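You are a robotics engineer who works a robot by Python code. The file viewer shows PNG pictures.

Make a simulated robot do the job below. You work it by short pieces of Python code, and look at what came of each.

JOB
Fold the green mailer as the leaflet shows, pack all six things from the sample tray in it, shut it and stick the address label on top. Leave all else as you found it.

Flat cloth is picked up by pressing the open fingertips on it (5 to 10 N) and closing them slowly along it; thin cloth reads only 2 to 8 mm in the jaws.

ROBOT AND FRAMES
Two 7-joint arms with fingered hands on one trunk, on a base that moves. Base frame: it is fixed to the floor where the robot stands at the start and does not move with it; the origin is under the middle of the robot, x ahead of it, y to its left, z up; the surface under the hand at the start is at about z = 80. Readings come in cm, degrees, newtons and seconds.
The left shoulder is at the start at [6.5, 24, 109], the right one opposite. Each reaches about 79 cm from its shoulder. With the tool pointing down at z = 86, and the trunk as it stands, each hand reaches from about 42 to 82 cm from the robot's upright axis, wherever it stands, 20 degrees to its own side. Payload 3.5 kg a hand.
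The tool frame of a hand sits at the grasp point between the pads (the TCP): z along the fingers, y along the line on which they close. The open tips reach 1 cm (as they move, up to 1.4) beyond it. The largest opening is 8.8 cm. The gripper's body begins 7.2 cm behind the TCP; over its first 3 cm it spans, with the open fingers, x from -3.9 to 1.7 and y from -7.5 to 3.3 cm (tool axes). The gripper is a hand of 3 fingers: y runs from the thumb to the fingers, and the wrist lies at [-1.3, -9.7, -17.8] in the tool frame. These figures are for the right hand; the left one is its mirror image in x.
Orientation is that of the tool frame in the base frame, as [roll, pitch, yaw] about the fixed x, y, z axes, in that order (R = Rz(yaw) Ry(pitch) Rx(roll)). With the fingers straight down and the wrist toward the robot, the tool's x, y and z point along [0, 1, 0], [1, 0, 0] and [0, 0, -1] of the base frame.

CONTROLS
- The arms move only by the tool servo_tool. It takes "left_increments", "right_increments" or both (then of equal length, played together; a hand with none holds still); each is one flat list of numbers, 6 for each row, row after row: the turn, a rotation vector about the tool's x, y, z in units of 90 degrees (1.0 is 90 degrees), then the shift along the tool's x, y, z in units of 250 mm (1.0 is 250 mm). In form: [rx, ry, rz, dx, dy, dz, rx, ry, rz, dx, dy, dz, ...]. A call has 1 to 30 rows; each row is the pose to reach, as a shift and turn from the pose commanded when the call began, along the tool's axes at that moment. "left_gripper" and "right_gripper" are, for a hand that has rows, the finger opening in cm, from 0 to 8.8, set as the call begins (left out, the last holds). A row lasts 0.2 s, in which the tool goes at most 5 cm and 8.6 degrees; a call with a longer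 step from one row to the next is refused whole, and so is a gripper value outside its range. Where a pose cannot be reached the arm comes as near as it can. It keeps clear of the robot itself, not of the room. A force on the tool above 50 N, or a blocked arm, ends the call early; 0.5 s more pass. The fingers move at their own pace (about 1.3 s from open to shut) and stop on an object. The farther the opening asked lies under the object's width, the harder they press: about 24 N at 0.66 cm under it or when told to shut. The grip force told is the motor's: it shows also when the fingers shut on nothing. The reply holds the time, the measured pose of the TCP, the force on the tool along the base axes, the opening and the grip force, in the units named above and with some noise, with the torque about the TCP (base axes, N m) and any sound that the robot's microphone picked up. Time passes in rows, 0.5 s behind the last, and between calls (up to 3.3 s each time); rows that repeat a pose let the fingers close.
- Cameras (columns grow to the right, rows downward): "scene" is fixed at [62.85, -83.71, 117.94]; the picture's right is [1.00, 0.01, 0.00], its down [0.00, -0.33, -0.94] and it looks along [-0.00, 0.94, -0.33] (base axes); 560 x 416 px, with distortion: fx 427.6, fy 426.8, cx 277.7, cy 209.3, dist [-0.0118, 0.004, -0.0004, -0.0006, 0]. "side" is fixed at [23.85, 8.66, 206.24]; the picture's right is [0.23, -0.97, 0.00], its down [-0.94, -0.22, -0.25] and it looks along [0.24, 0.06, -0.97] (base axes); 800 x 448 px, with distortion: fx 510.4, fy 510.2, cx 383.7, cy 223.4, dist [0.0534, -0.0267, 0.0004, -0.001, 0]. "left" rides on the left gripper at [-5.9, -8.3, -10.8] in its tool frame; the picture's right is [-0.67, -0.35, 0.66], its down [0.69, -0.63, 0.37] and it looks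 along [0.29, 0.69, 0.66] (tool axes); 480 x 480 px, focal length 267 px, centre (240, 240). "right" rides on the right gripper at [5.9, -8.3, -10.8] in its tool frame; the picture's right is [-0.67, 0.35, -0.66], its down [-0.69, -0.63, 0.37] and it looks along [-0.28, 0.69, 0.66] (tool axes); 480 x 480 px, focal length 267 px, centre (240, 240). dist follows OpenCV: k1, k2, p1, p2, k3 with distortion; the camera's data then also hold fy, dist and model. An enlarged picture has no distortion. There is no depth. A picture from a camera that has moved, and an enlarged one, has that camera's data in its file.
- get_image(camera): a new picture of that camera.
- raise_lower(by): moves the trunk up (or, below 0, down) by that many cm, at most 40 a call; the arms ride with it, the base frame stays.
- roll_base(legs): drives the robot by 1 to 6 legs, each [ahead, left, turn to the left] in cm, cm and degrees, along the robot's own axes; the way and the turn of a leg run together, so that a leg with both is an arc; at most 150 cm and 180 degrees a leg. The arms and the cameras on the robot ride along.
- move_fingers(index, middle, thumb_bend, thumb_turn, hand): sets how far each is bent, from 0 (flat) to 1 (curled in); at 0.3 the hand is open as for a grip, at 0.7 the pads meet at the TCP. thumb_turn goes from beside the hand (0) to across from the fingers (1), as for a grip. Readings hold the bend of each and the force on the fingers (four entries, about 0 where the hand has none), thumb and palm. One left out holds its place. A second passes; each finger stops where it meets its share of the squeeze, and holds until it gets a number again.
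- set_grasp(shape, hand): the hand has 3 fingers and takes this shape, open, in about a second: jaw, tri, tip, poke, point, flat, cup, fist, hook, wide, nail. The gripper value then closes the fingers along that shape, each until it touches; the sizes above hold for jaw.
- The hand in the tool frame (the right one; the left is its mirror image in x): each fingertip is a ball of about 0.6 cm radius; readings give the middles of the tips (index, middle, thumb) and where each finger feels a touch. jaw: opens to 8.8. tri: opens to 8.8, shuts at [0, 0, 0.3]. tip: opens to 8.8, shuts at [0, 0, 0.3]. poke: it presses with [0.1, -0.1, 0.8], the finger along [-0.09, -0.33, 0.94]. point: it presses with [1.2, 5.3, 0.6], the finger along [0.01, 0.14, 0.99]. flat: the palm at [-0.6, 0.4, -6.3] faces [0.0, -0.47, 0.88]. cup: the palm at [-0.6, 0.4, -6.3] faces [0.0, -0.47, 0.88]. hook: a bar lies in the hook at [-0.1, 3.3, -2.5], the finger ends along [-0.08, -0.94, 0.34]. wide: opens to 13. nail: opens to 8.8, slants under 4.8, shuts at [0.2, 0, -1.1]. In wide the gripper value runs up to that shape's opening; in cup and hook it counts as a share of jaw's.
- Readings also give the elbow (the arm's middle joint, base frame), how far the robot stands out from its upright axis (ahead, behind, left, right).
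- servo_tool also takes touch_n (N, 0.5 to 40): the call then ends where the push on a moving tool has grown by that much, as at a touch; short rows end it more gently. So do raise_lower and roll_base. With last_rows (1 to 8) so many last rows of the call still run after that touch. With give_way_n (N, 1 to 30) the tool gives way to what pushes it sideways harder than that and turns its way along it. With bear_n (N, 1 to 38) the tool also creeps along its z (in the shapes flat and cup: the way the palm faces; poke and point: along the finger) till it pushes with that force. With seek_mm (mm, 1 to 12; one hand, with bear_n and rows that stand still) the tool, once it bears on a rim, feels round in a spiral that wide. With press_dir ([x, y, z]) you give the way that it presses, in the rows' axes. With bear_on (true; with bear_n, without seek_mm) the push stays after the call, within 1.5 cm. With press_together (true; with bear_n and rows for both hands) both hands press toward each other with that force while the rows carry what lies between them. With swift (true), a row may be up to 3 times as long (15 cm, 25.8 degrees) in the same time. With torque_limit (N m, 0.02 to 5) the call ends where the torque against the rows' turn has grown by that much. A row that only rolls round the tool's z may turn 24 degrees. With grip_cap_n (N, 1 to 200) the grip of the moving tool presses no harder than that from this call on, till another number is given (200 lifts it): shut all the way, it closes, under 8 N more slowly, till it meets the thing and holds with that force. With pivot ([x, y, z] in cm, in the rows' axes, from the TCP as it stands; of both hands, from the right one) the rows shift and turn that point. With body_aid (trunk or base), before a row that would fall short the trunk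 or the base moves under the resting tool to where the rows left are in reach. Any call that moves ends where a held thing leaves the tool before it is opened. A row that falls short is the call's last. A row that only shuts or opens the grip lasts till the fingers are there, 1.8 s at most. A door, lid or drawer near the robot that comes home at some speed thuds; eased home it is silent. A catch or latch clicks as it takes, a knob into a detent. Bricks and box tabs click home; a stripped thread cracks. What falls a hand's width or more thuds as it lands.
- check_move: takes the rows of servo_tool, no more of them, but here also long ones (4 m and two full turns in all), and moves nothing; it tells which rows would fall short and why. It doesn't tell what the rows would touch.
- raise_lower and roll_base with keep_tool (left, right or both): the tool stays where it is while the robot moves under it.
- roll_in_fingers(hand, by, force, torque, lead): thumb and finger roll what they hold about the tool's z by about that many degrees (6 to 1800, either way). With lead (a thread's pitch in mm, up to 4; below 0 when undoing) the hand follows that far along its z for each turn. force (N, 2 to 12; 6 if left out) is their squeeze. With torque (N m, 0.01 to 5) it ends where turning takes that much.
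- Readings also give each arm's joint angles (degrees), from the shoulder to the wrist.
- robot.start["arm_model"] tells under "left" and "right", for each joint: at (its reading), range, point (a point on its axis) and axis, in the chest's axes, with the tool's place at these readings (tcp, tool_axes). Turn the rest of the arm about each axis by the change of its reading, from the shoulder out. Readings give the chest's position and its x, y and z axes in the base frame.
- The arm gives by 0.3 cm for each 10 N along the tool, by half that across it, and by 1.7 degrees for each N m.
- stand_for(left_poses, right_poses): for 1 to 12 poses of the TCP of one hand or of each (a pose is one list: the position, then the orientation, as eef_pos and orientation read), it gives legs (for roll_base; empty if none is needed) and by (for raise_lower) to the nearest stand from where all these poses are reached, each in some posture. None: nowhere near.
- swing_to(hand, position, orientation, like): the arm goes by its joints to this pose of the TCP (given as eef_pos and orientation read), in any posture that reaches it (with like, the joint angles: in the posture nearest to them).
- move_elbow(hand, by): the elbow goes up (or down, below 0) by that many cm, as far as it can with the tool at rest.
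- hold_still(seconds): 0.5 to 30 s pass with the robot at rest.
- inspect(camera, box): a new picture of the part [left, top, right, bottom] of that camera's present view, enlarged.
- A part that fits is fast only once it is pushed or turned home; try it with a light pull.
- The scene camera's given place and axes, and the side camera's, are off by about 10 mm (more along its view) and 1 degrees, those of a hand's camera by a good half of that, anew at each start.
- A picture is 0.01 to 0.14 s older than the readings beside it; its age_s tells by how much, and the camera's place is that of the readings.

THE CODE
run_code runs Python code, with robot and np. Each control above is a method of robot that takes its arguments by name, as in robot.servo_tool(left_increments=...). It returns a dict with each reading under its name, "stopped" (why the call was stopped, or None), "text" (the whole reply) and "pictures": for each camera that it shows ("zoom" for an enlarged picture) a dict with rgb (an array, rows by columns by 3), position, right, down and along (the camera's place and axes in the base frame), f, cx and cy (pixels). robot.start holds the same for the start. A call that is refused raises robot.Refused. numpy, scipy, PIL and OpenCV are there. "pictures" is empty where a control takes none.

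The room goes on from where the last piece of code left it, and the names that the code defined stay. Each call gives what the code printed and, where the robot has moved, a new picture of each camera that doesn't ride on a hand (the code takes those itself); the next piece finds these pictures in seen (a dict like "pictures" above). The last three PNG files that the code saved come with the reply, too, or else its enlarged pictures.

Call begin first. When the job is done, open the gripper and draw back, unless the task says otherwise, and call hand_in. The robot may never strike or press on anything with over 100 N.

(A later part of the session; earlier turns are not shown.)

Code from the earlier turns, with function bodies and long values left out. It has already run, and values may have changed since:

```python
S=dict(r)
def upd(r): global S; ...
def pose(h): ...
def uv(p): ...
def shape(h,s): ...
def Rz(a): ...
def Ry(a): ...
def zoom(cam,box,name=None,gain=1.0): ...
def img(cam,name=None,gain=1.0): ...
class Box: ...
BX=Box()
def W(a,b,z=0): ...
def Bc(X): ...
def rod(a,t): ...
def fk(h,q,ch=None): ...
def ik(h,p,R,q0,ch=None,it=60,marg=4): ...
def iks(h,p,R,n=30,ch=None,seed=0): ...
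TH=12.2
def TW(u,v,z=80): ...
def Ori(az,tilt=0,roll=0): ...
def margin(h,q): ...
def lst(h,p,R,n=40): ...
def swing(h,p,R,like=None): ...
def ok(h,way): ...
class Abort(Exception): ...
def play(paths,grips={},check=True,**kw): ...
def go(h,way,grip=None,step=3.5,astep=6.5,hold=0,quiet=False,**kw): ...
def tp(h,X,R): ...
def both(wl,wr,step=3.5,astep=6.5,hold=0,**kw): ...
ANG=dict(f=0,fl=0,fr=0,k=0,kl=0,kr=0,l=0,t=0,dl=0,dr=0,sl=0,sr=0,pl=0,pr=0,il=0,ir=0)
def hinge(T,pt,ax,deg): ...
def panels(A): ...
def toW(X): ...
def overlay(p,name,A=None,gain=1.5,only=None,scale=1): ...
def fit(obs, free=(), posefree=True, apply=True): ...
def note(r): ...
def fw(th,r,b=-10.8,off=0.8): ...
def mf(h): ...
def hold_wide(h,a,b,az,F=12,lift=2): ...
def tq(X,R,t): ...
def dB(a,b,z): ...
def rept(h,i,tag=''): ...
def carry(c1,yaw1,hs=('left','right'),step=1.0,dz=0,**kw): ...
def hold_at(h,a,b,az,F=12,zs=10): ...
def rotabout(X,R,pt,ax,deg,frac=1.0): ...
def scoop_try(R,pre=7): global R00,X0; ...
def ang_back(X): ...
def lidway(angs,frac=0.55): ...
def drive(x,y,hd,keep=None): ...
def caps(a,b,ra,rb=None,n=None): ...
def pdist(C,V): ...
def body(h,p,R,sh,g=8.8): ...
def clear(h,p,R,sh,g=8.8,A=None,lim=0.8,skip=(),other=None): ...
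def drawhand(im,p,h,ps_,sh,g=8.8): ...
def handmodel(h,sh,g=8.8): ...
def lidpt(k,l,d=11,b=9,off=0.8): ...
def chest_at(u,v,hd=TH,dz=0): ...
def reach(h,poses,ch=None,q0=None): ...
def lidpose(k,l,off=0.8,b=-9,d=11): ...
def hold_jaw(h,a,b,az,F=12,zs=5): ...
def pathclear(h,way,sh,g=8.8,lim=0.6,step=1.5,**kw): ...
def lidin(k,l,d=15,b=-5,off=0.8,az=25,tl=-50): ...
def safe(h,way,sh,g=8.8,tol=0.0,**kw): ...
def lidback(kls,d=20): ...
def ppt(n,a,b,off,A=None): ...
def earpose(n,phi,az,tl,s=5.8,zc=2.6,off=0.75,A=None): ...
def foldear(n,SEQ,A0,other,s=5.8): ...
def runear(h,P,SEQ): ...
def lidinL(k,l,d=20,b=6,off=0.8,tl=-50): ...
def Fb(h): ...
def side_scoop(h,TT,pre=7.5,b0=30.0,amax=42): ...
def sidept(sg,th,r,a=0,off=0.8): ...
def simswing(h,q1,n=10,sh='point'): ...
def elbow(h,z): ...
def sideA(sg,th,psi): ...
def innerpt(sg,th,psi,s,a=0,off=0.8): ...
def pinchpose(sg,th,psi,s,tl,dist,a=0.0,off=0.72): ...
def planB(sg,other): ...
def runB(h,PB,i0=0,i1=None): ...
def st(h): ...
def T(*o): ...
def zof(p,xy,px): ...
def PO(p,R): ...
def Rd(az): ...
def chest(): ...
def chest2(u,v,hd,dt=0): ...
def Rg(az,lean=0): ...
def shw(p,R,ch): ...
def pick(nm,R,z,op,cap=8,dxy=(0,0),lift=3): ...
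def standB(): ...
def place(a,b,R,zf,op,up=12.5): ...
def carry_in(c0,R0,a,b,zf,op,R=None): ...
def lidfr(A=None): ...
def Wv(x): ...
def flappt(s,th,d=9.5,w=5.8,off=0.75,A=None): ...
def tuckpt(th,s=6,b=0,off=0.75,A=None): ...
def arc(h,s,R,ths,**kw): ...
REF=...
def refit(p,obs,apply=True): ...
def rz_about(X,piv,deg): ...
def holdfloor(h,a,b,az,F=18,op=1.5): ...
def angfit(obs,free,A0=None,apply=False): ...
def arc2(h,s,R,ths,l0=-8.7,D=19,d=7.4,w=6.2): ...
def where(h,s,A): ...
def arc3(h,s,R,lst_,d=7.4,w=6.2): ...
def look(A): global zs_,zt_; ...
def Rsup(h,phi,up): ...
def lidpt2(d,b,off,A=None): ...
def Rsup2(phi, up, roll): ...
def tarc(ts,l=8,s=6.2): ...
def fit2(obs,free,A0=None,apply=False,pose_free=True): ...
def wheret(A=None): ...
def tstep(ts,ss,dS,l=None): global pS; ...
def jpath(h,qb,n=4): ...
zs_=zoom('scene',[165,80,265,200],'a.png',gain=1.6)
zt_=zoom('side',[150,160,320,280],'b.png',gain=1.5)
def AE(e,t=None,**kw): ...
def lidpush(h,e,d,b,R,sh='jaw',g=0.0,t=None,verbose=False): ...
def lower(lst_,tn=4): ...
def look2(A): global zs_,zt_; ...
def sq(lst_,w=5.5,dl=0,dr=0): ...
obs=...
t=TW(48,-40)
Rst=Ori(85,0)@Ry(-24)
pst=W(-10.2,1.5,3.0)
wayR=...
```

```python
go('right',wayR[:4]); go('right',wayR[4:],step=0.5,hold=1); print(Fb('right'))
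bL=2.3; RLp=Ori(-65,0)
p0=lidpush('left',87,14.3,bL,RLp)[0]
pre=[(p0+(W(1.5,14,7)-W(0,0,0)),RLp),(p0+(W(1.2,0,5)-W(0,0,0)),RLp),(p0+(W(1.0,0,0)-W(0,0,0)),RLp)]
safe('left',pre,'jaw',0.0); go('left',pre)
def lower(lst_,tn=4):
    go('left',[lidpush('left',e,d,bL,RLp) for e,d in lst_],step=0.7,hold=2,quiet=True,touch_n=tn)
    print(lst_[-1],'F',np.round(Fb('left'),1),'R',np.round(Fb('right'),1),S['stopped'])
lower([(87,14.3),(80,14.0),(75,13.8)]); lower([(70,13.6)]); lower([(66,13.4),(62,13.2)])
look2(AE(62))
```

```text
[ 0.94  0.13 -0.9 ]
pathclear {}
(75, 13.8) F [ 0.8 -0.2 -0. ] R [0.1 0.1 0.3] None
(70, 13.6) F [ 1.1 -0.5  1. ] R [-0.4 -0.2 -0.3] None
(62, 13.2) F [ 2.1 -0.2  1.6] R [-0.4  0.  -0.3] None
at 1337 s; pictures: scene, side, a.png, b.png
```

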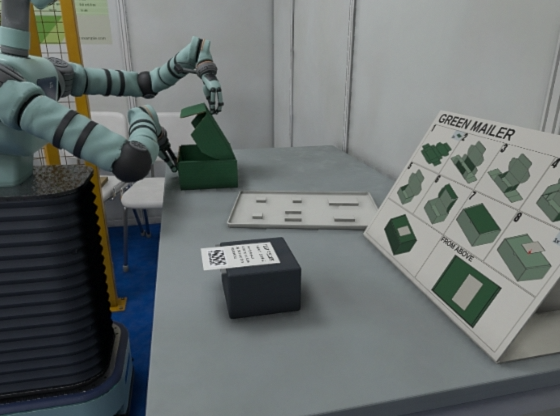

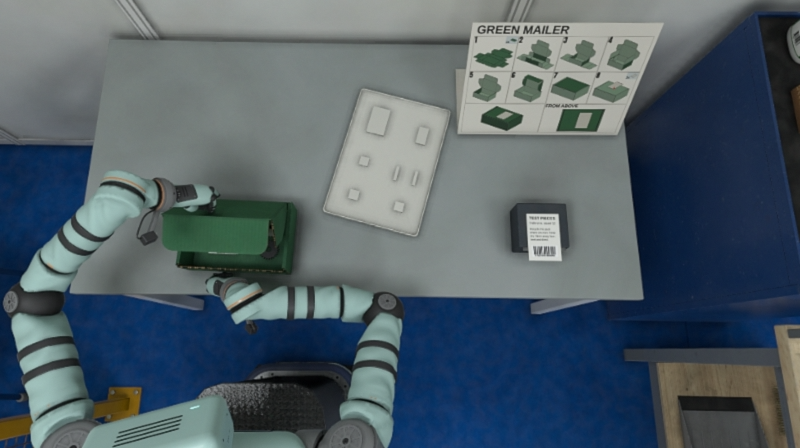

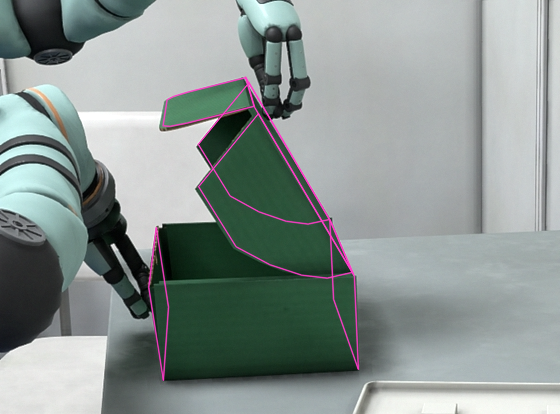

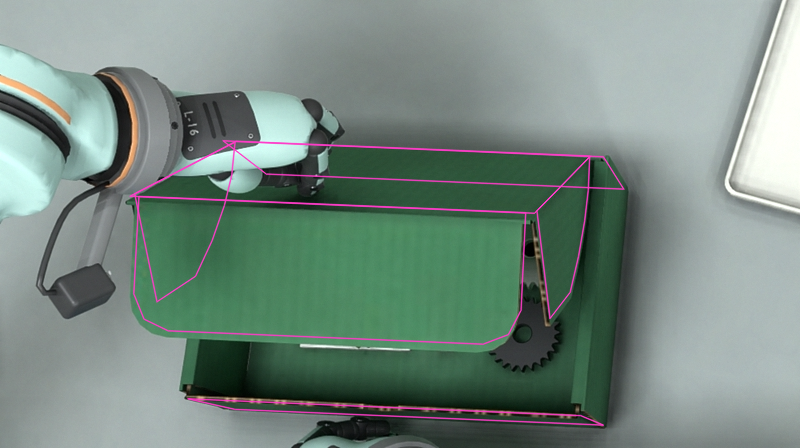

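```python
print(clear('right',pst,Rst,'jaw',0.0,A=AE(50),lim=3.5))
lower([(57,12.8),(52,12.3)])
go('right',[(W(-13,1.5,3.8),Rst),(W(-15,-1,9),Ori(80,0)@Ry(-16))],step=1.5); print(S['right_joint angles'])
lower([(47,11.3),(43,10.2),(40,9.0)])
look2(AE(40))
```

```text
[(0.1, 'middle', 'f'), (1.1, 'thumb', 'f'), (1.4, 'index', 'f'), (1.9, 'index', 'table'), (2.2, 'thumb', 'table'), (2.3, 'flange', 't'), (2.4, 'middle', 'base'), (2.5, 'middle', 'table'), (2.6, 'index', 'base'), (2.6, 'thumb', 'base'), (2.7, 'palm', 'f'), (3.4, 'wrist', 't')]
(52, 12.3) F [0.8 0.2 1.9] R [-0.2 -0.5 -0.2] None
[71.2, 29.1, -58.1, 126.0, 74.3, -96.1, 46.3]
(40, 9.0) F [1.  0.4 3.1] R [ 0.2  0.1 -0.1] None
at 1342 s; pictures: scene, side, a.png, b.png
```

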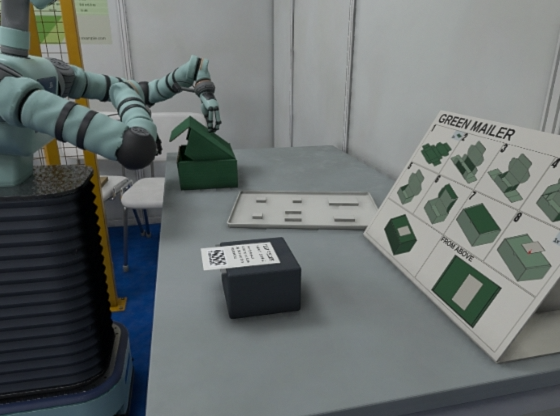

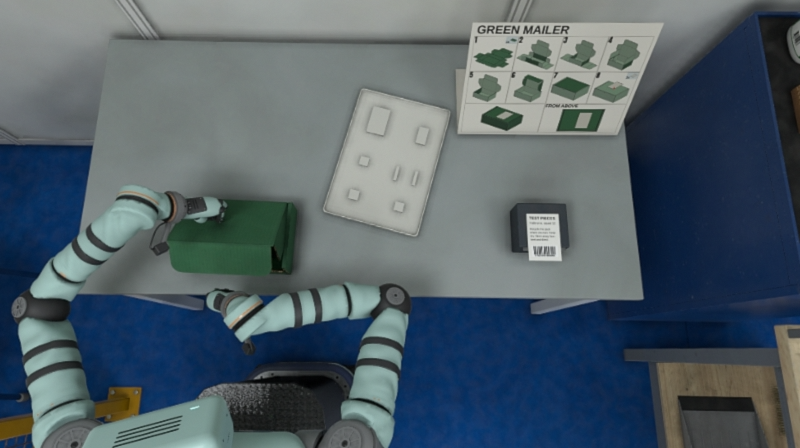

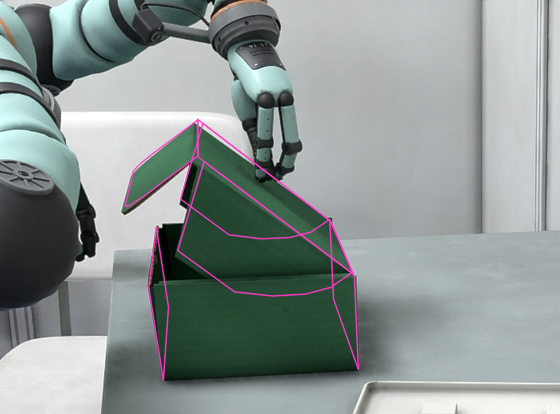

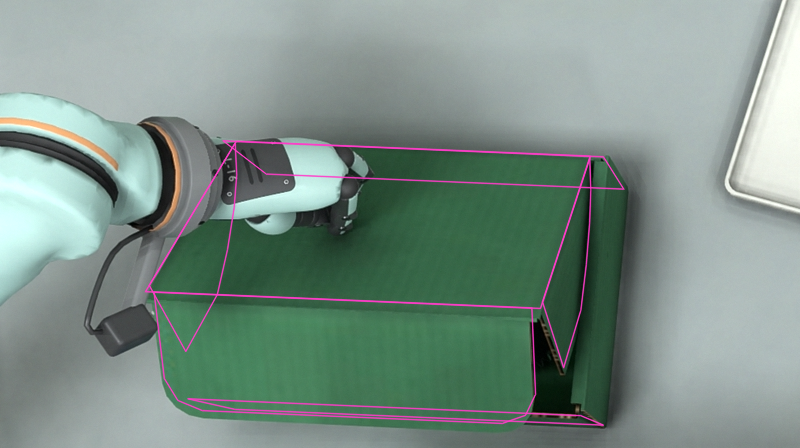

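```python
ANG['k']=92.0; ANG['dl']=90; ANG['dr']=90
def tuckpush(e,t_,s,b,R,verbose=False):
    A=AE(e,t_); lo,hi=0.0,4.0
    for _ in range(12):
        m=(lo+hi)/2; cl=[c for c in clear('right',tuckpt(t_,s,b,m,A),R,'jaw',0.0,A=A,lim=1.0) if c[2] in('t',)]
        if cl and min(cl)[0]<=-0.04: lo=m
        else: hi=m
    p=tuckpt(t_,s,b,hi,A)
    if verbose: print('  ',e,t_,'off',round(hi,2),Bc(p),clear('right',p,R,'jaw',0.0,A=A,lim=1.2,other=body('left',*lidpush('left',e,6.3,bL,RLp),'jaw',0.0)))
    return (p,R)
Rt=Ori(80,0)@Ry(-28)
W3=[tuckpush(e,t_,s,0,Rt,True) for e,t_,s in [(33,75,5.2),(33,90,5.2),(32,107,5.0),(27,107,4.6),(23,106,4.2)]]
pre=[(W(-15,0,15),Ori(80,0)@Ry(-20)),(W3[0][0]+(W(-1.2,0,1.2)-W(0,0,0)),Rt)]
print(ok('right',pre+W3)); reach('right',pre+W3)
```

```text
33 75 off 1.26 [-10.13  -0.    14.33] [(-0.0, 'middle', 't'), (0.3, 'index', 't'), (0.4, 'thumb', 't')]
   33 90 off 1.46 [-9.49 -0.   13.31] [(-0.0, 'middle', 't'), (0.6, 'index', 't'), (0.6, 'thumb', 't')]
   32 107 off 1.64 [-8.45 -0.   12.24] [(-0.0, 'middle', 't'), (0.9, 'thumb', 't'), (1.0, 'index', 't')]
   27 107 off 1.67 [-8.7 -0.  11.2] [(-0.0, 'middle', 't'), (0.9, 'thumb', 't'), (1.0, 'index', 't')]
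   23 106 off 1.69 [-8.91 -0.   10.48] [(-0.0, 'middle', 't'), (0.9, 'thumb', 't'), (1.1, 'index', 'f'), (1.1, 'index', 't')]
True
right err 0.0 [  81.   28.  -55.  125.   82. -102.   51.] elb [75. -2.] 103.0 sh-wr 32
right err 0.0 [  81.   28.  -55.  122.   76. -102.   45.] elb [75. -2.] 103.0 sh-wr 33
right err 0.0 [ 79.  28. -56. 120.  74. -99.  41.] elb [76. -2.] 101.0 sh-wr 34
right err 0.0 [ 77.  28. -56. 119.  72. -97.  39.] elb [76. -3.] 101.0 sh-wr 35
right err 0.0 [ 76.  28. -56. 117.  69. -95.  36.] elb [76. -3.] 100.0 sh-wr 36
right err 0.0 [ 75.  27. -57. 117.  68. -94.  36.] elb [76. -3.] 99.0 sh-wr 35
right err 0.0 [ 74.  27. -58. 118.  66. -94.  36.] elb [76. -4.] 99.0 sh-wr 35
at 1342 s; pictures: scene, side
```

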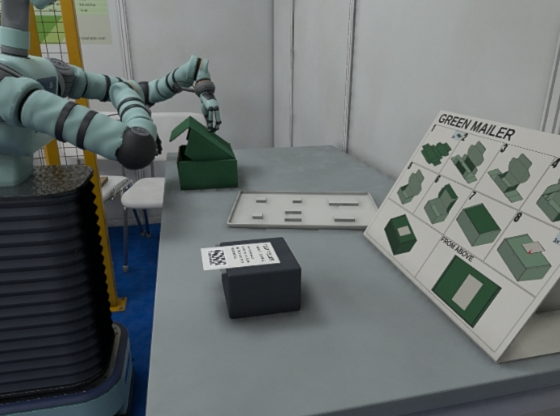

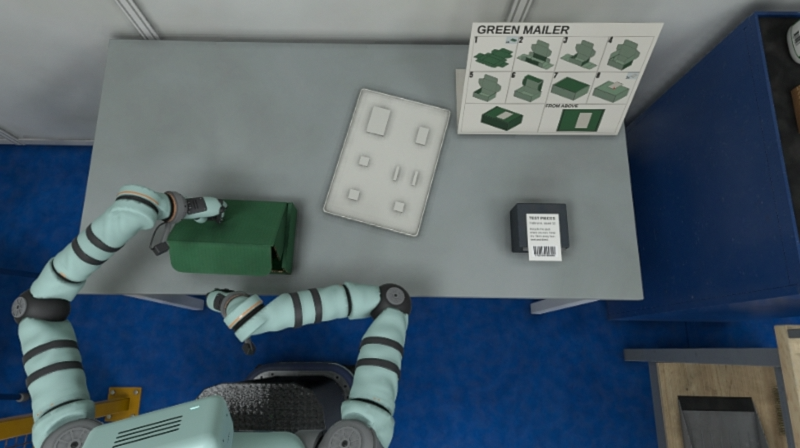

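```python
go('right',pre[:1],step=2)
lower([(38,8.0),(36,7.0),(34,6.3)])
go('right',pre[1:],step=1.5)
def tk(lst_):
    go('right',[tuckpush(e,t_,s,0,Rt) for e,t_,s in lst_],step=0.5,hold=2,quiet=True,touch_n=7)
    print(lst_[-1],'R',np.round(Fb('right'),1),'L',np.round(Fb('left'),1),S['stopped'])
tk([(33,75,5.6),(33,83,5.6),(33,91,5.5)]); tk([(33,99,5.45),(33,107,5.4)])
look2(AE(33,107))
```

```text
(34, 6.3) F [ 0.5 -0.3  3.3] R [-0.   0.6 -0.1] None
(33, 91, 5.5) R [-1.4  0.5  1.5] L [ 0.8 -0.   1. ] None
(33, 107, 5.4) R [-2.6 -0.3  0.5] L [0.1 0.5 0.2] None
at 1351 s; pictures: scene, side, a.png, b.png
```

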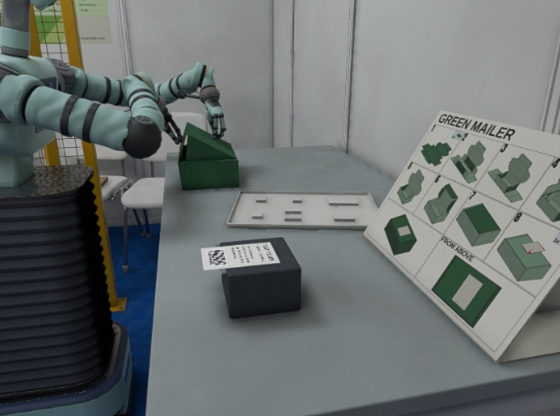

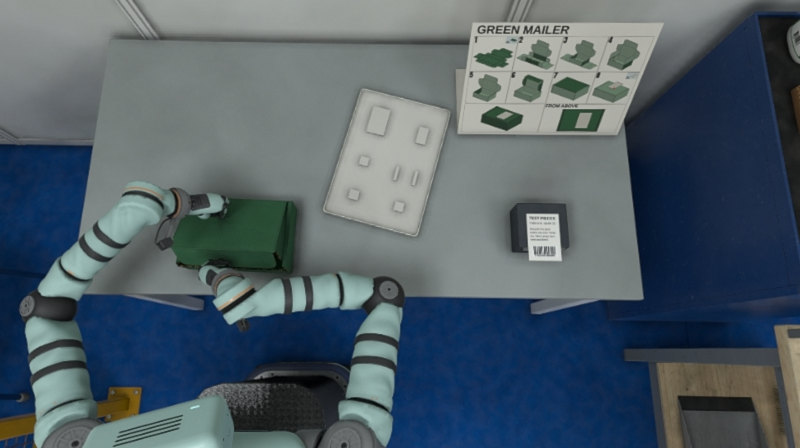

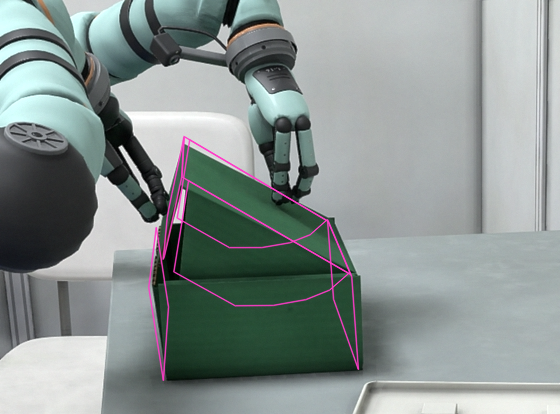

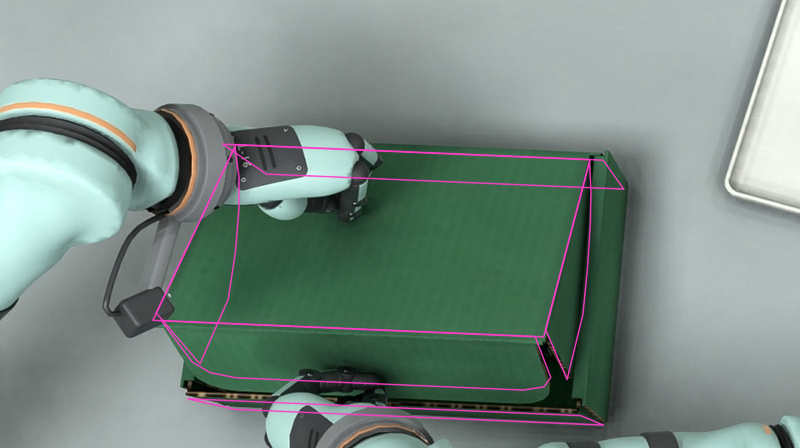

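```python
za=zoom('scene',[168,130,208,175],'a.png',gain=2.0); zb=zoom('side',[235,245,305,285],'b.png',gain=1.8); img('right','c.png',gain=1.5)
```

```text
at 1351 s; pictures: a.png, b.png, c.png
```

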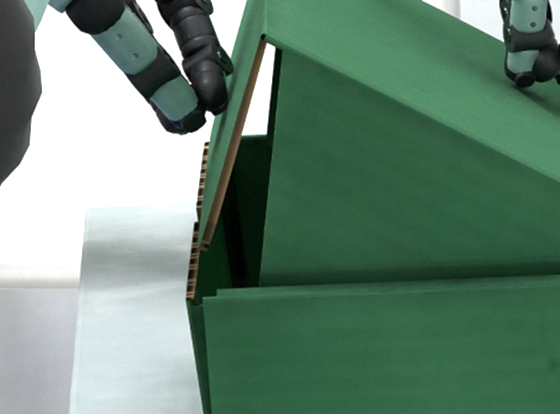

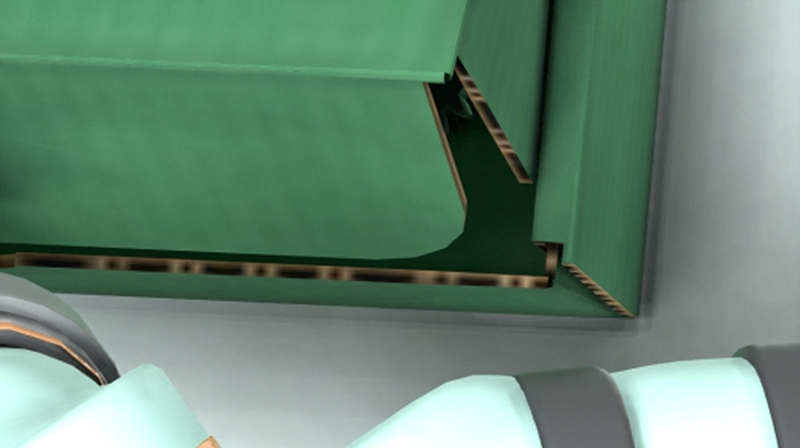

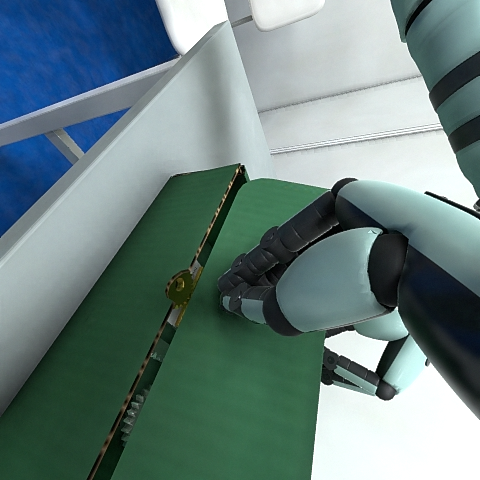

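```python
BX.c=BX.c+(W(0.3,0,0)-W(0,0,0))
pr_=pose('right')[0]; print(Bc(pr_),Bc(pose('left')[0]),Bc(lidpush('left',31,6.3,bL,RLp)[0]))
es=[30,28,26,24]
wl=[lidpush('left',e,6.5,bL,RLp) for e in es]
wr=[(pr_+(W(0.05-0.06*i,0,-0.3*(i+0.5))-W(0,0,0)),Rt) for i in range(4)]
both(wl,wr,step=0.35,hold=2,touch_n=8); print(np.round(Fb('left'),1),np.round(Fb('right'),1),S['stopped'])
za=zoom('scene',[168,130,208,175],'a.png',gain=2.0); zb=zoom('side',[165,235,305,290],'b.png',gain=1.8); img('right','c.png',gain=1.5)
```

```text
[-8.97  0.05 12.16] [ 2.91  2.51 12.57] [ 3.01  2.3  12.39]
[4.1 1.8 4. ] [-2.7  0.1 -0.6] None
at 1352 s; pictures: scene, side, a.png, b.png, c.png
```

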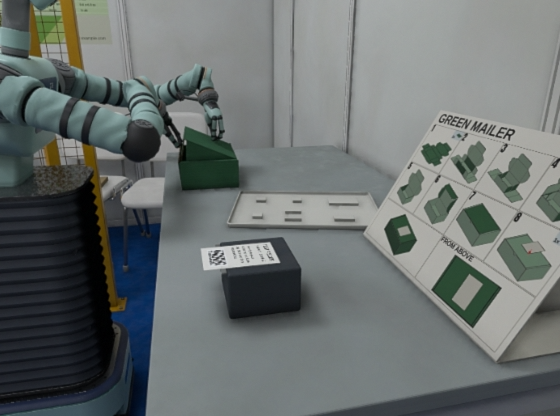

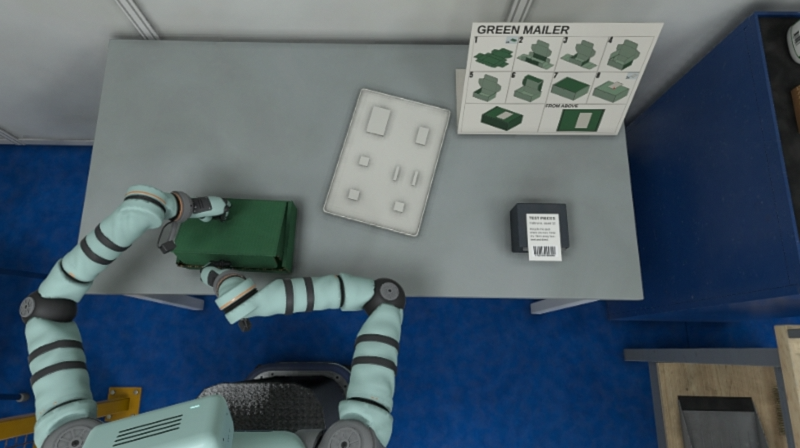

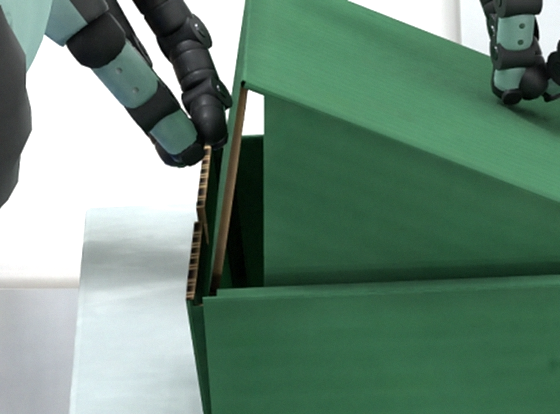

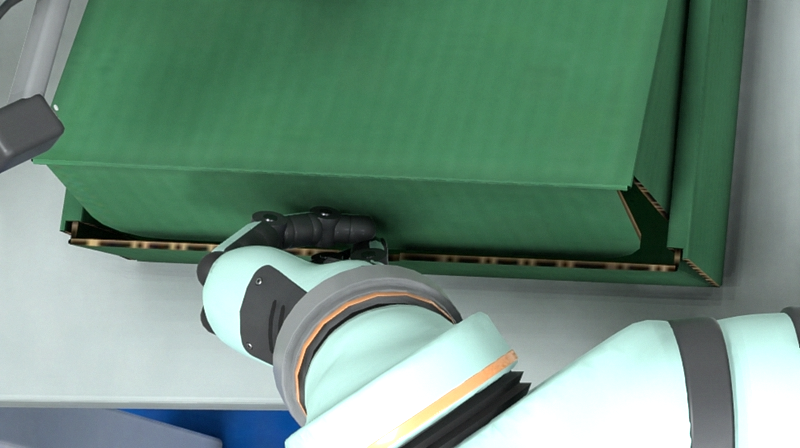

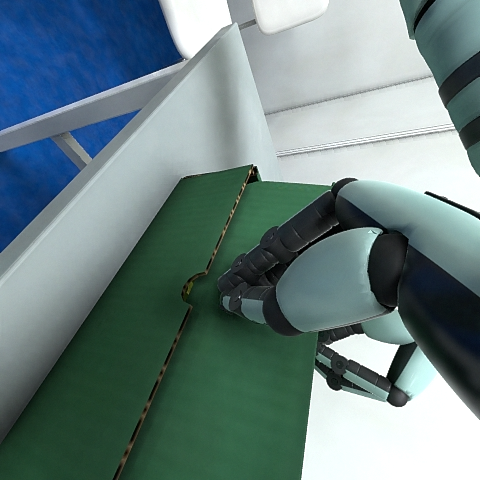

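```python
pr_=pose('right')[0]
both([lidpush('left',e,6.5,bL,RLp) for e in (22,20)],[(pr_+(W(-0.25,0,-0.1)-W(0,0,0)),Rt),(pr_+(W(-0.5,0,-0.2)-W(0,0,0)),Rt)],step=0.35,hold=1,touch_n=8); print(np.round(Fb('left'),1),np.round(Fb('right'),1),S['stopped'])
go('right',[(pr_+(W(-2,0,0.6)-W(0,0,0)),Rt)],step=0.6,quiet=True)
go('right',[(W(-12,-6,18),Ori(80,0)@Ry(-12)),(W(-2,-26,20),Ori(70,-10))],quiet=True); print(np.round(Fb('left'),1))
lower([(18,7.0),(15,7.6),(12,8.2)],tn=6)
zs_=zoom('scene',[168,120,248,195],'a.png',gain=1.8); zb=zoom('side',[160,185,310,290],'b.png',gain=1.6)
```

```text
[2.6 0.7 3.5] [-0.7  0.7  1.4] None
[0.2 0.4 3.2]
(12, 8.2) F [1.4 0.1 2.2] R [ 0.3 -0.1 -0. ] None
at 1359 s; pictures: scene, side, a.png, b.png
```

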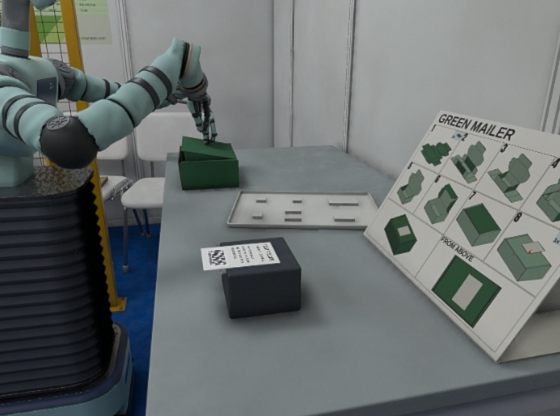

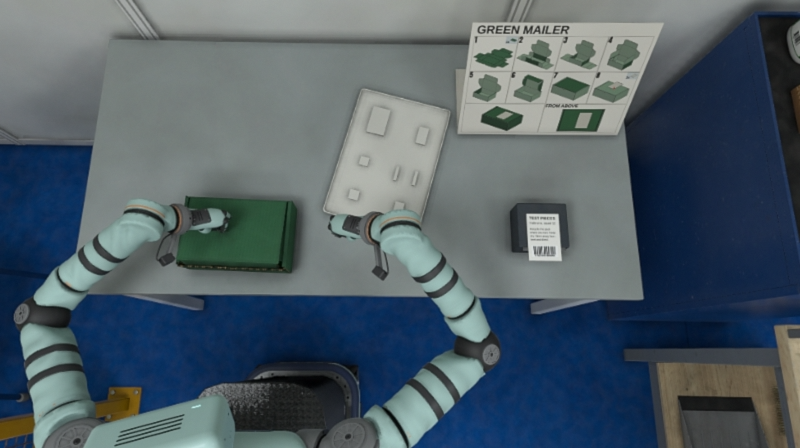

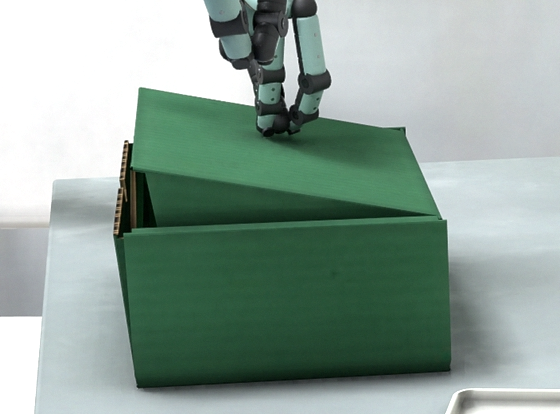

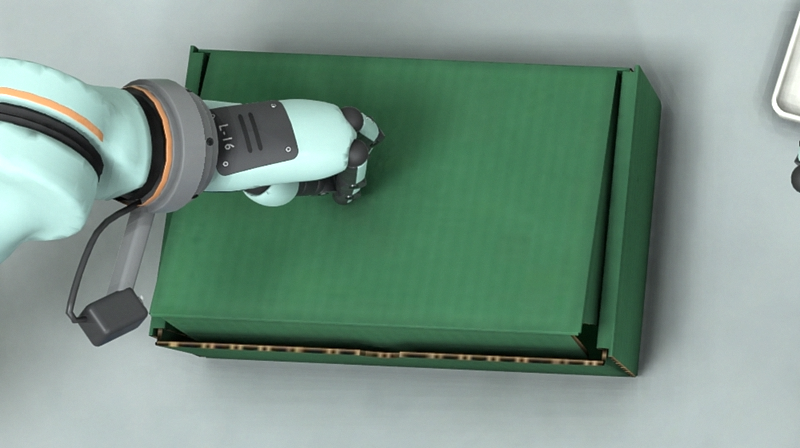

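```python
def snd():
    t=S.get('text',''); i=t.find('sound'); return t[i:i+80] if i>=0 else [ (k,S[k]) for k in S if 'sound' in k or 'heard' in k]
lower([(9,9.2),(6,10.2),(3.5,11)],tn=6); print(snd())
for e in (2,0.5,-0.7,-1.8):
    go('left',[lidpush('left',e,11,bL,RLp)],step=0.15,hold=2,quiet=True,touch_n=5); print(e,Bc(pose('left')[0]),np.round(Fb('left'),1),S['stopped'],snd())
    if S['stopped'] or Fb('left')[2]>7: break
zs_=zoom('scene',[168,120,248,195],'a.png',gain=1.8); zb=zoom('side',[160,185,310,290],'b.png',gain=1.6)
```

```text
(3.5, 11) F [ 0.8 -0.2  0.9] R [-0.3 -0.  -0.1] None
[]
2 [-3.18  2.16  9.71] [0.2 0.1 1.8] None []
0.5 [-3.09  2.47  9.32] [0.1 0.1 1.4] None []
-0.7 [-3.12  2.3   9.12] [0.6 0.4 1.1] None []
-1.8 [-3.15  2.24  8.87] [-0.3  0.1  0.9] None []
at 1366 s; pictures: scene, side, a.png, b.png
```

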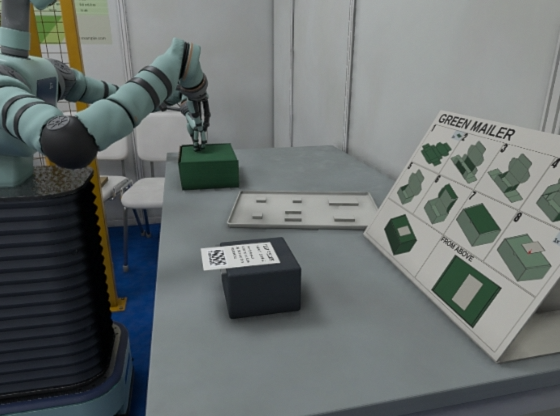

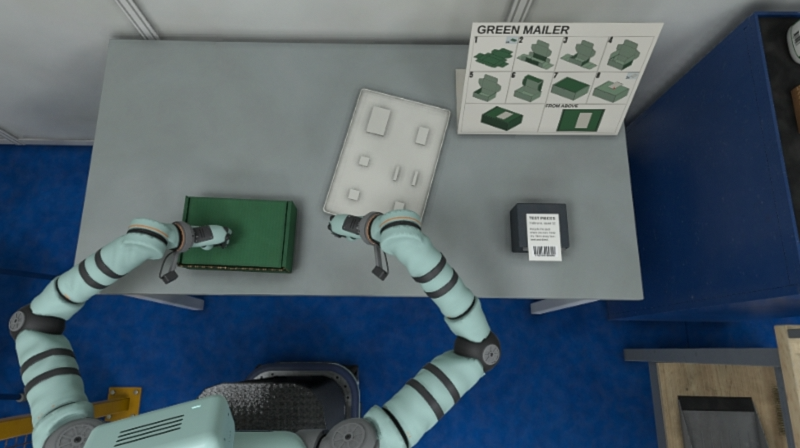

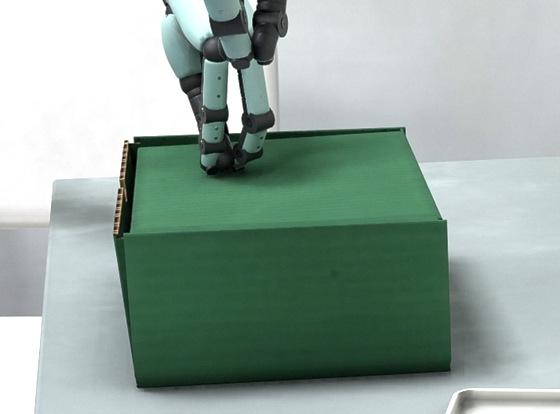

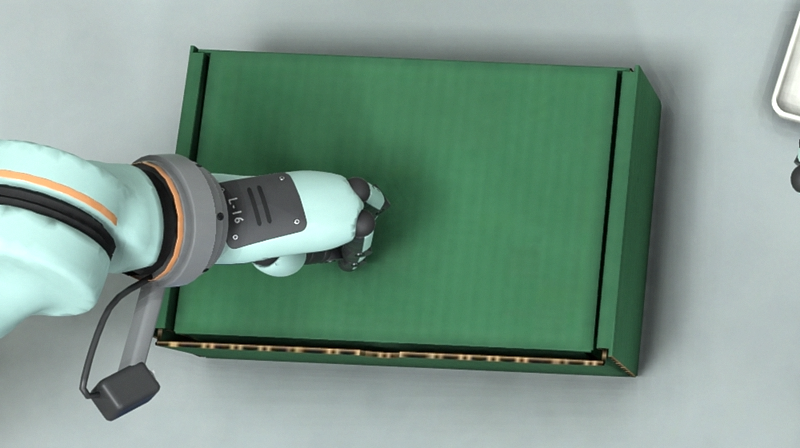

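```python
p,R=pose('left'); p=lidpush('left',-1.8,11,bL,RLp)[0]
go('left',[(p+[0,0,-0.6],RLp)],step=0.1,touch_n=3,quiet=True); print(Bc(pose('left')[0]),np.round(Fb('left'),1),S['text'][-300:])
p=pose('left')[0]
go('left',[(p+[0,0,1.2],RLp)],step=0.2,hold=2,quiet=True); print(Bc(pose('left')[0]),np.round(Fb('left'),1),S['left_finger forces'])
go('left',[(p+[0,0,3.5],RLp)],step=0.4,hold=2,quiet=True); print(Bc(pose('left')[0]),np.round(Fb('left'),1),S['left_finger forces'])
go('left',[(W(-4,24,20),Ori(-55,-10))]); upd(robot.hold_still(seconds=3))
zs_=zoom('scene',[168,120,248,195],'a.png',gain=1.8); zb=zoom('side',[160,185,310,290],'b.png',gain=1.6)
```

```text
STOPPED stopped in row 4 (left hand): the force on the tool changed by as much as was asked; the commanded pose now lies on the row's line, as far along as the tool got
[-3.13  2.23  8.84] [-0.2 -0.2  2.2] .4, 54.6]
chest position: [-5.4, 31.35, 109.8]
chest axes: [[0.9563, 0.2104, -0.2031], [-0.2148, 0.9767, 0.0004], [0.1984, 0.0432, 0.9792]]
stopped in row 4 (left hand): the force on the tool changed by as much as was asked; the commanded pose now lies on the row's line, as far along as the tool got
[-3.19  2.38  9.97] [-0.2 -0.2  0.2] [0.0, 0.1, 0.0, 0.0, 0.0, 0.0]
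[-3.13  2.11 12.46] [0.3 0.1 0.4] [0.0, 0.1, 0.1, 0.0, 0.1, 0.0]
at 1375 s; pictures: scene, side, a.png, b.png
```

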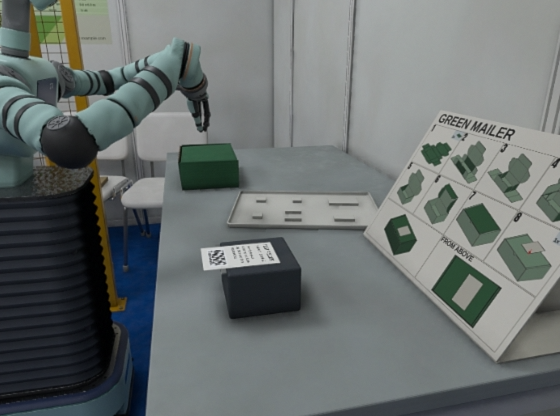

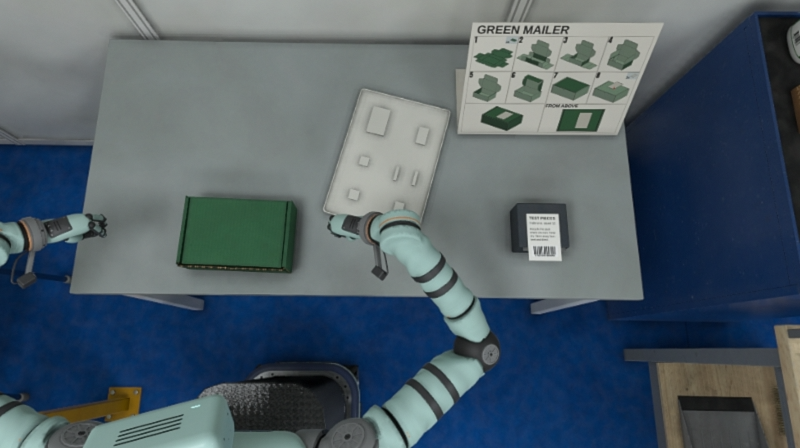

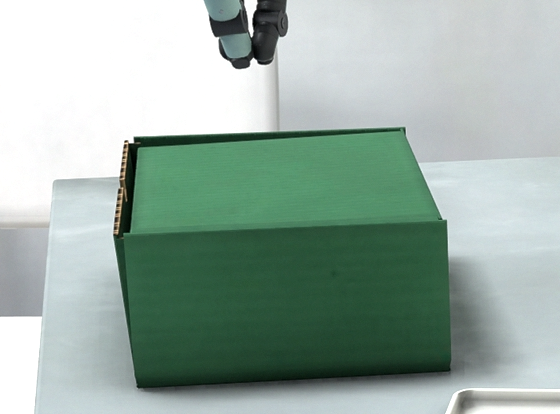

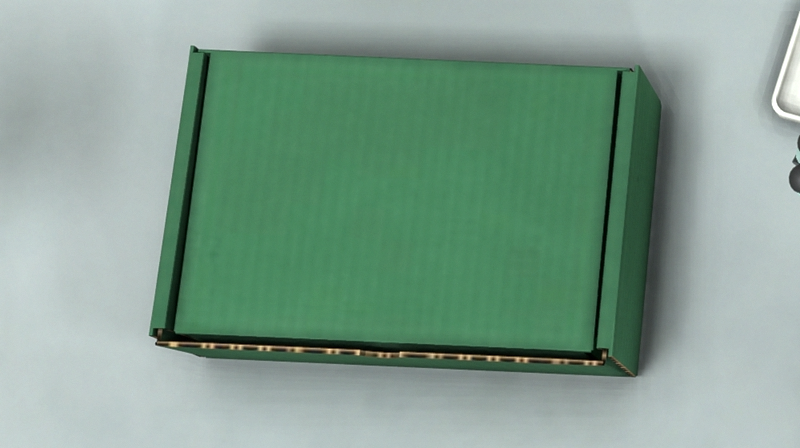

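```python
zl1=zoom('scene',[190,228,310,325],'a.png',gain=1.3); zl2=zoom('side',[490,192,600,272],'b.png',gain=1.1); zl3=zoom('scene',[196,236,256,281],'c.png',gain=1.5)
```

```text
at 1375 s; pictures: a.png, b.png, c.png
```

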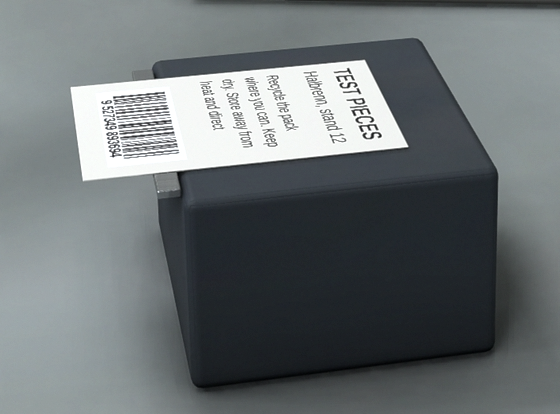

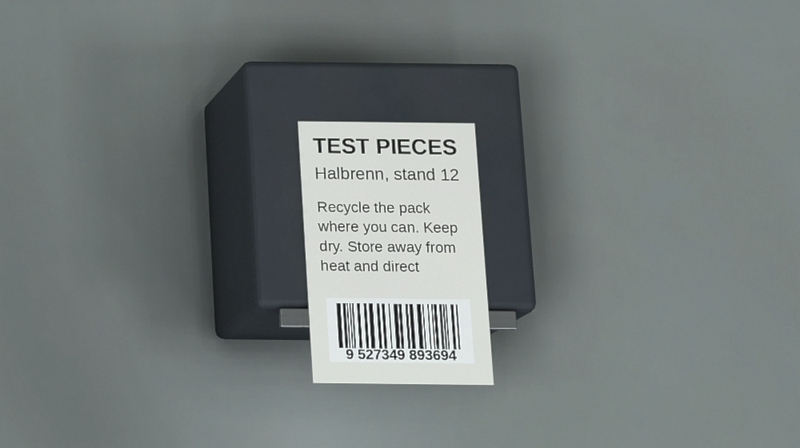

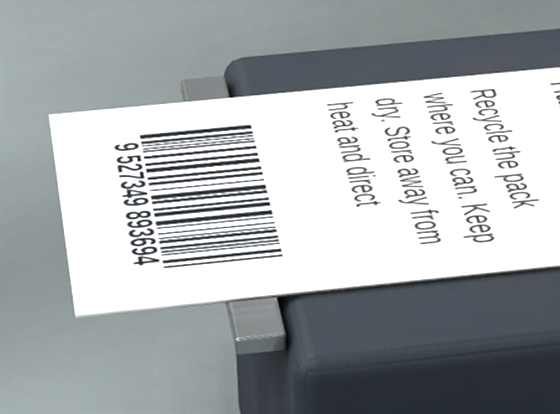

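```python
LC=[T((zl1,a),(zl2,b)) for a,b in [((71,86),(313,383)),((82,181),(494,385)),((409,147),(475,123)),((362,60),(298,121))]]
for r in LC: print(r[0],uv(r[0]),np.round(r[1],2))
bar=[T((zl1,a),(zl2,b)) for a,b in [((132,71),(280,326)),((157,192),(516,328)),((180,190),(515,311))]]
for r in bar: print('bar',r[0],uv(r[0]),np.round(r[1],2))
P=np.array([r[0] for r in LC]); print('len',np.linalg.norm(P[3]-P[0]),np.linalg.norm(P[2]-P[1]),'wid',np.linalg.norm(P[1]-P[0]),np.linalg.norm(P[2]-P[3]))
dL=(P[2]+P[3]-P[0]-P[1])/2; print('yaw',np.degrees(np.arctan2(dL[1],dL[0])))
zz=zoom('side',[545,98,620,140],'a.png',gain=1.3); zz2=zoom('scene',[420,245,515,335],'b.png',gain=1.3); zz3=zoom('scene',[490,215,560,295],'c.png',gain=1.3)
```

```text
[ 51.55 -20.18  87.78] [110.15   7.94] [0.16 0.16]
[ 53.15 -27.64  87.77] [117.77   7.92] [0.14 0.14]
[ 64.25 -25.25  87.78] [117.78  19.28] [0.09 0.09]
[ 62.58 -17.81  87.75] [110.16  19.21] [0.03 0.03]
bar [ 53.66 -18.49  87.61] [108.94  10.35] [0.12 0.12]
bar [ 55.78 -28.24  87.68] [118.92  10.36] [0.11 0.11]
bar [ 56.51 -28.1   87.66] [118.94  11.11] [0.12 0.12]
len 11.277757871412334 11.353943244278065 wid 7.625427043184995 7.626487235926375
yaw 12.146952062493991
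at 1375 s; pictures: a.png, b.png, c.png
```

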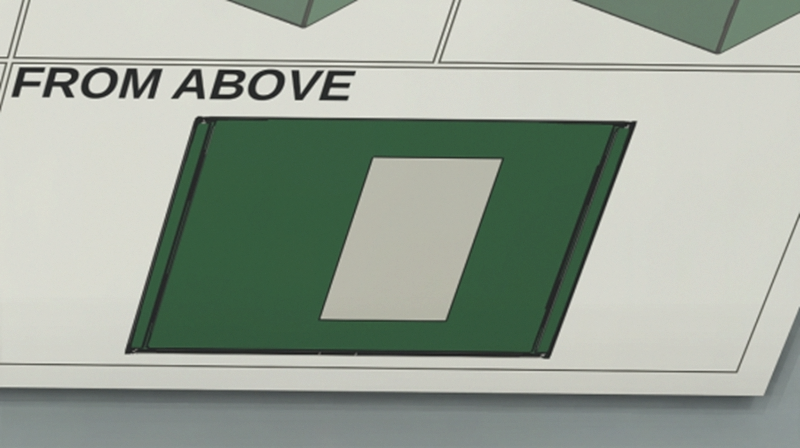

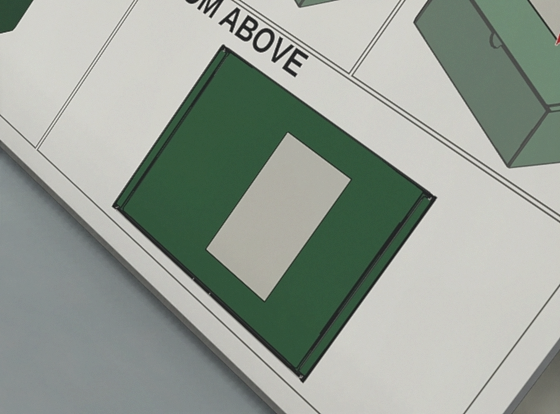

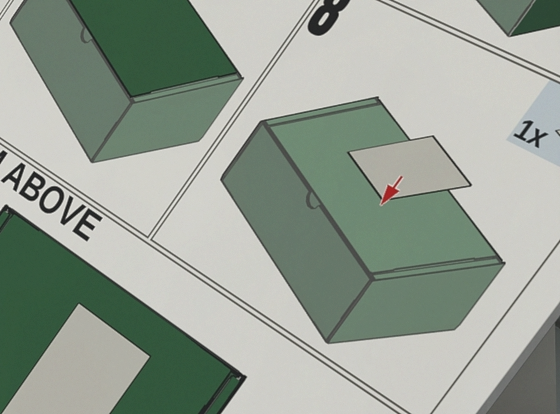

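```python
import cv2
dst=np.float32([[8.35,12.65],[8.35,-12.65],[-8.35,-12.65],[-8.35,12.65]])
for src,lab in [([(195,117),(637,122),(550,357),(125,353)],[(373,156),(503,158),(447,321),(319,319)]),([(224,45),(437,197),(304,382),(113,207)],[(288,132),(351,179),(265,301),(205,250)])]:
    Hm=cv2.getPerspectiveTransform(np.float32(src),dst); L=cv2.perspectiveTransform(np.float32([lab]),Hm)[0]; print(L,L.mean(0))
```

```text
[[ 5.82  1.79]
 [ 5.79 -5.71]
 [-5.79 -5.77]
 [-5.73  1.82]] [ 0.02 -1.97]
[[ 5.7   1.83]
 [ 5.69 -5.65]
 [-5.73 -5.68]
 [-5.85  1.88]] [-0.05 -1.9 ]
at 1375 s; pictures: none, as the robot has not moved
```

```python
def OriT(az,tilt): 
    y=BX.yaw; BX.yaw=TH; R=Ori(az,tilt); BX.yaw=y; return R
pLab=TW(113.96,8.85,87.77)
hm=handmodel('right','jaw',3.0) if 'handmodel' in globals() else None
for k,v in hm.items(): print(k,np.round(v[0][[0,-1]],1).tolist() if np.ndim(v[0])>1 else v[0],np.round(v[1],1) if np.ndim(v[1])==0 else np.round(v[1][[0,-1]],1))
for st_ in [(80,-52,12.2),(86,-52,12.2),(80,-48,0)]:
  for az,tl in [(0,-76),(15,-76)]:
    R=OriT(az,tl); ch=chest_at(*st_)
    sols=iks('right',pLab,R,n=14,ch=ch); print(st_,az,tl)
    for s_ in sols[:4]:
        q=s_[0] if isinstance(s_,tuple) and np.ndim(s_[0]) else (s_[1] if isinstance(s_,tuple) else s_)
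        r=fk('right',np.array(q),ch); print('    ',np.round(q),'elb',uv(r[2][3]),round(r[2][3][2]),'wr',uv(r[2][5]),round(r[2][5][2]))
```

```text
index [[0.6, 3.0, -6.6], [0.5, 2.1, 0.3]] [0.8 0.6]
middle [[-1.5, 2.6, -7.0], [-0.9, 2.1, 0.3]] [0.8 0.6]
thumb [[0.3, -2.8, -7.7], [0.0, -2.1, 0.2]] [1.4 0.6]
palm [[-0.2, 1.6, -7.6], [-2.0, -4.0, -10.6]] [1.5 1.7]
flange [[1.0, -6.1, -13.0], [0.7, -7.0, -12.3]] [1.5 1.5]
wrist [[-1.3, -8.0, -15.6], [-1.3, -10.2, -18.5]] [3.6 5. ]
cam [[6.3, -9.5, -11.9], [1.5, -7.0, -13.4]] [1.9 0.7]
(80, -52, 12.2) 0 -76
     [ 15.  33.  -7.  94.  55.  27. -39.] elb [119.77 -39.11] 84 wr [115.24 -10.75] 83
     [  78.  -19.  118.   95.   93. -101.  -85.] elb [ 90.94 -20.5 ] 95 wr [115.24 -10.75] 83
     [ 20.   3.  24.  94. -62.  24.  55.] elb [106.27 -37.89] 80 wr [115.23 -10.76] 83
     [ 27. -10.  41.  95. -91.  41.  63.] elb [ 99.91 -35.  ] 81 wr [115.22 -10.77] 83
(80, -52, 12.2) 15 -76
     [ 22.   9.  28.  88. 129. -43. -93.] elb [109.52 -36.31] 80 wr [120.26  -9.75] 83
     [  18.   46.  -14.   87. -129.  -34. -168.] elb [124.74 -37.67] 88 wr [120.25  -9.76] 83
     [  86.   -2.  134.   88.   91. -137.  -66.] elb [ 97.13 -15.79] 99 wr [120.27  -9.75] 83
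     [ 18.  20.  15.  87. -46.  33.  54.] elb [114.47 -37.87] 81 wr [120.26  -9.76] 83
(86, -52, 12.2) 0 -76
     [ 16.  15.   0.  97.  37.  16. -31.] elb [117.69 -39.28] 80 wr [115.24 -10.75] 83
     [  95.  -18.  142.   98.   90. -114.  -91.] elb [ 94.4  -18.62] 101 wr [115.24 -10.75] 83
     [ 20.  -7.  23.  97. -71.  24.  54.] elb [106.77 -38.06] 80 wr [115.23 -10.75] 83
     [ 25. -15.  33.  98. -87.  34.  58.] elb [102.97 -36.68] 81 wr [115.23 -10.76] 83
(86, -52, 12.2) 15 -76
     [ 21.   4.  21.  93. 125. -36. -97.] elb [112.54 -37.28] 80 wr [120.26  -9.75] 83
     [  17.   32.   -7.   93. -149.  -23. -167.] elb [125.07 -38.09] 83 wr [120.26  -9.77] 83
     [  86.  -15.  130.   94.   92. -126.  -72.] elb [ 97.33 -18.39] 98 wr [120.27  -9.75] 83
     [ 18.  13.  11.  93. -50.  27.  54.] elb [117.02 -38.21] 80 wr [120.26  -9.76] 83
(80, -48, 0) 0 -76
     [ 23.  28. -18.  92.  53.  25. -38.] elb [119.51 -39.16] 83 wr [115.24 -10.75] 83
     [  97.  -19.  143.   93.   85. -120.  -89.] elb [ 94.66 -17.07] 102 wr [115.24 -10.75] 83
     [ 22.   0.  11.  92. -60.  23.  52.] elb [106.79 -38.08] 80 wr [115.23 -10.76] 83
     [ 26. -12.  26.  92. -88.  38.  61.] elb [101.1  -35.71] 81 wr [115.23 -10.75] 83
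(80, -48, 0) 15 -76
     [ 26.   6.  16.  86. 128. -43. -94.] elb [109.82 -36.44] 81 wr [120.26  -9.75] 83
     [  29.   41.  -27.   86. -131.  -33. -168.] elb [124.8  -37.75] 87 wr [120.26  -9.75] 83
     [  95.   -9.  143.   86.   84. -141.  -72.] elb [ 99.59 -15.63] 102 wr [120.27  -9.76] 83
     [ 24.  17.   3.  86. -46.  32.  53.] elb [114.94 -37.97] 81 wr [120.26  -9.76] 83
at 1375 s; pictures: none, as the robot has not moved
```

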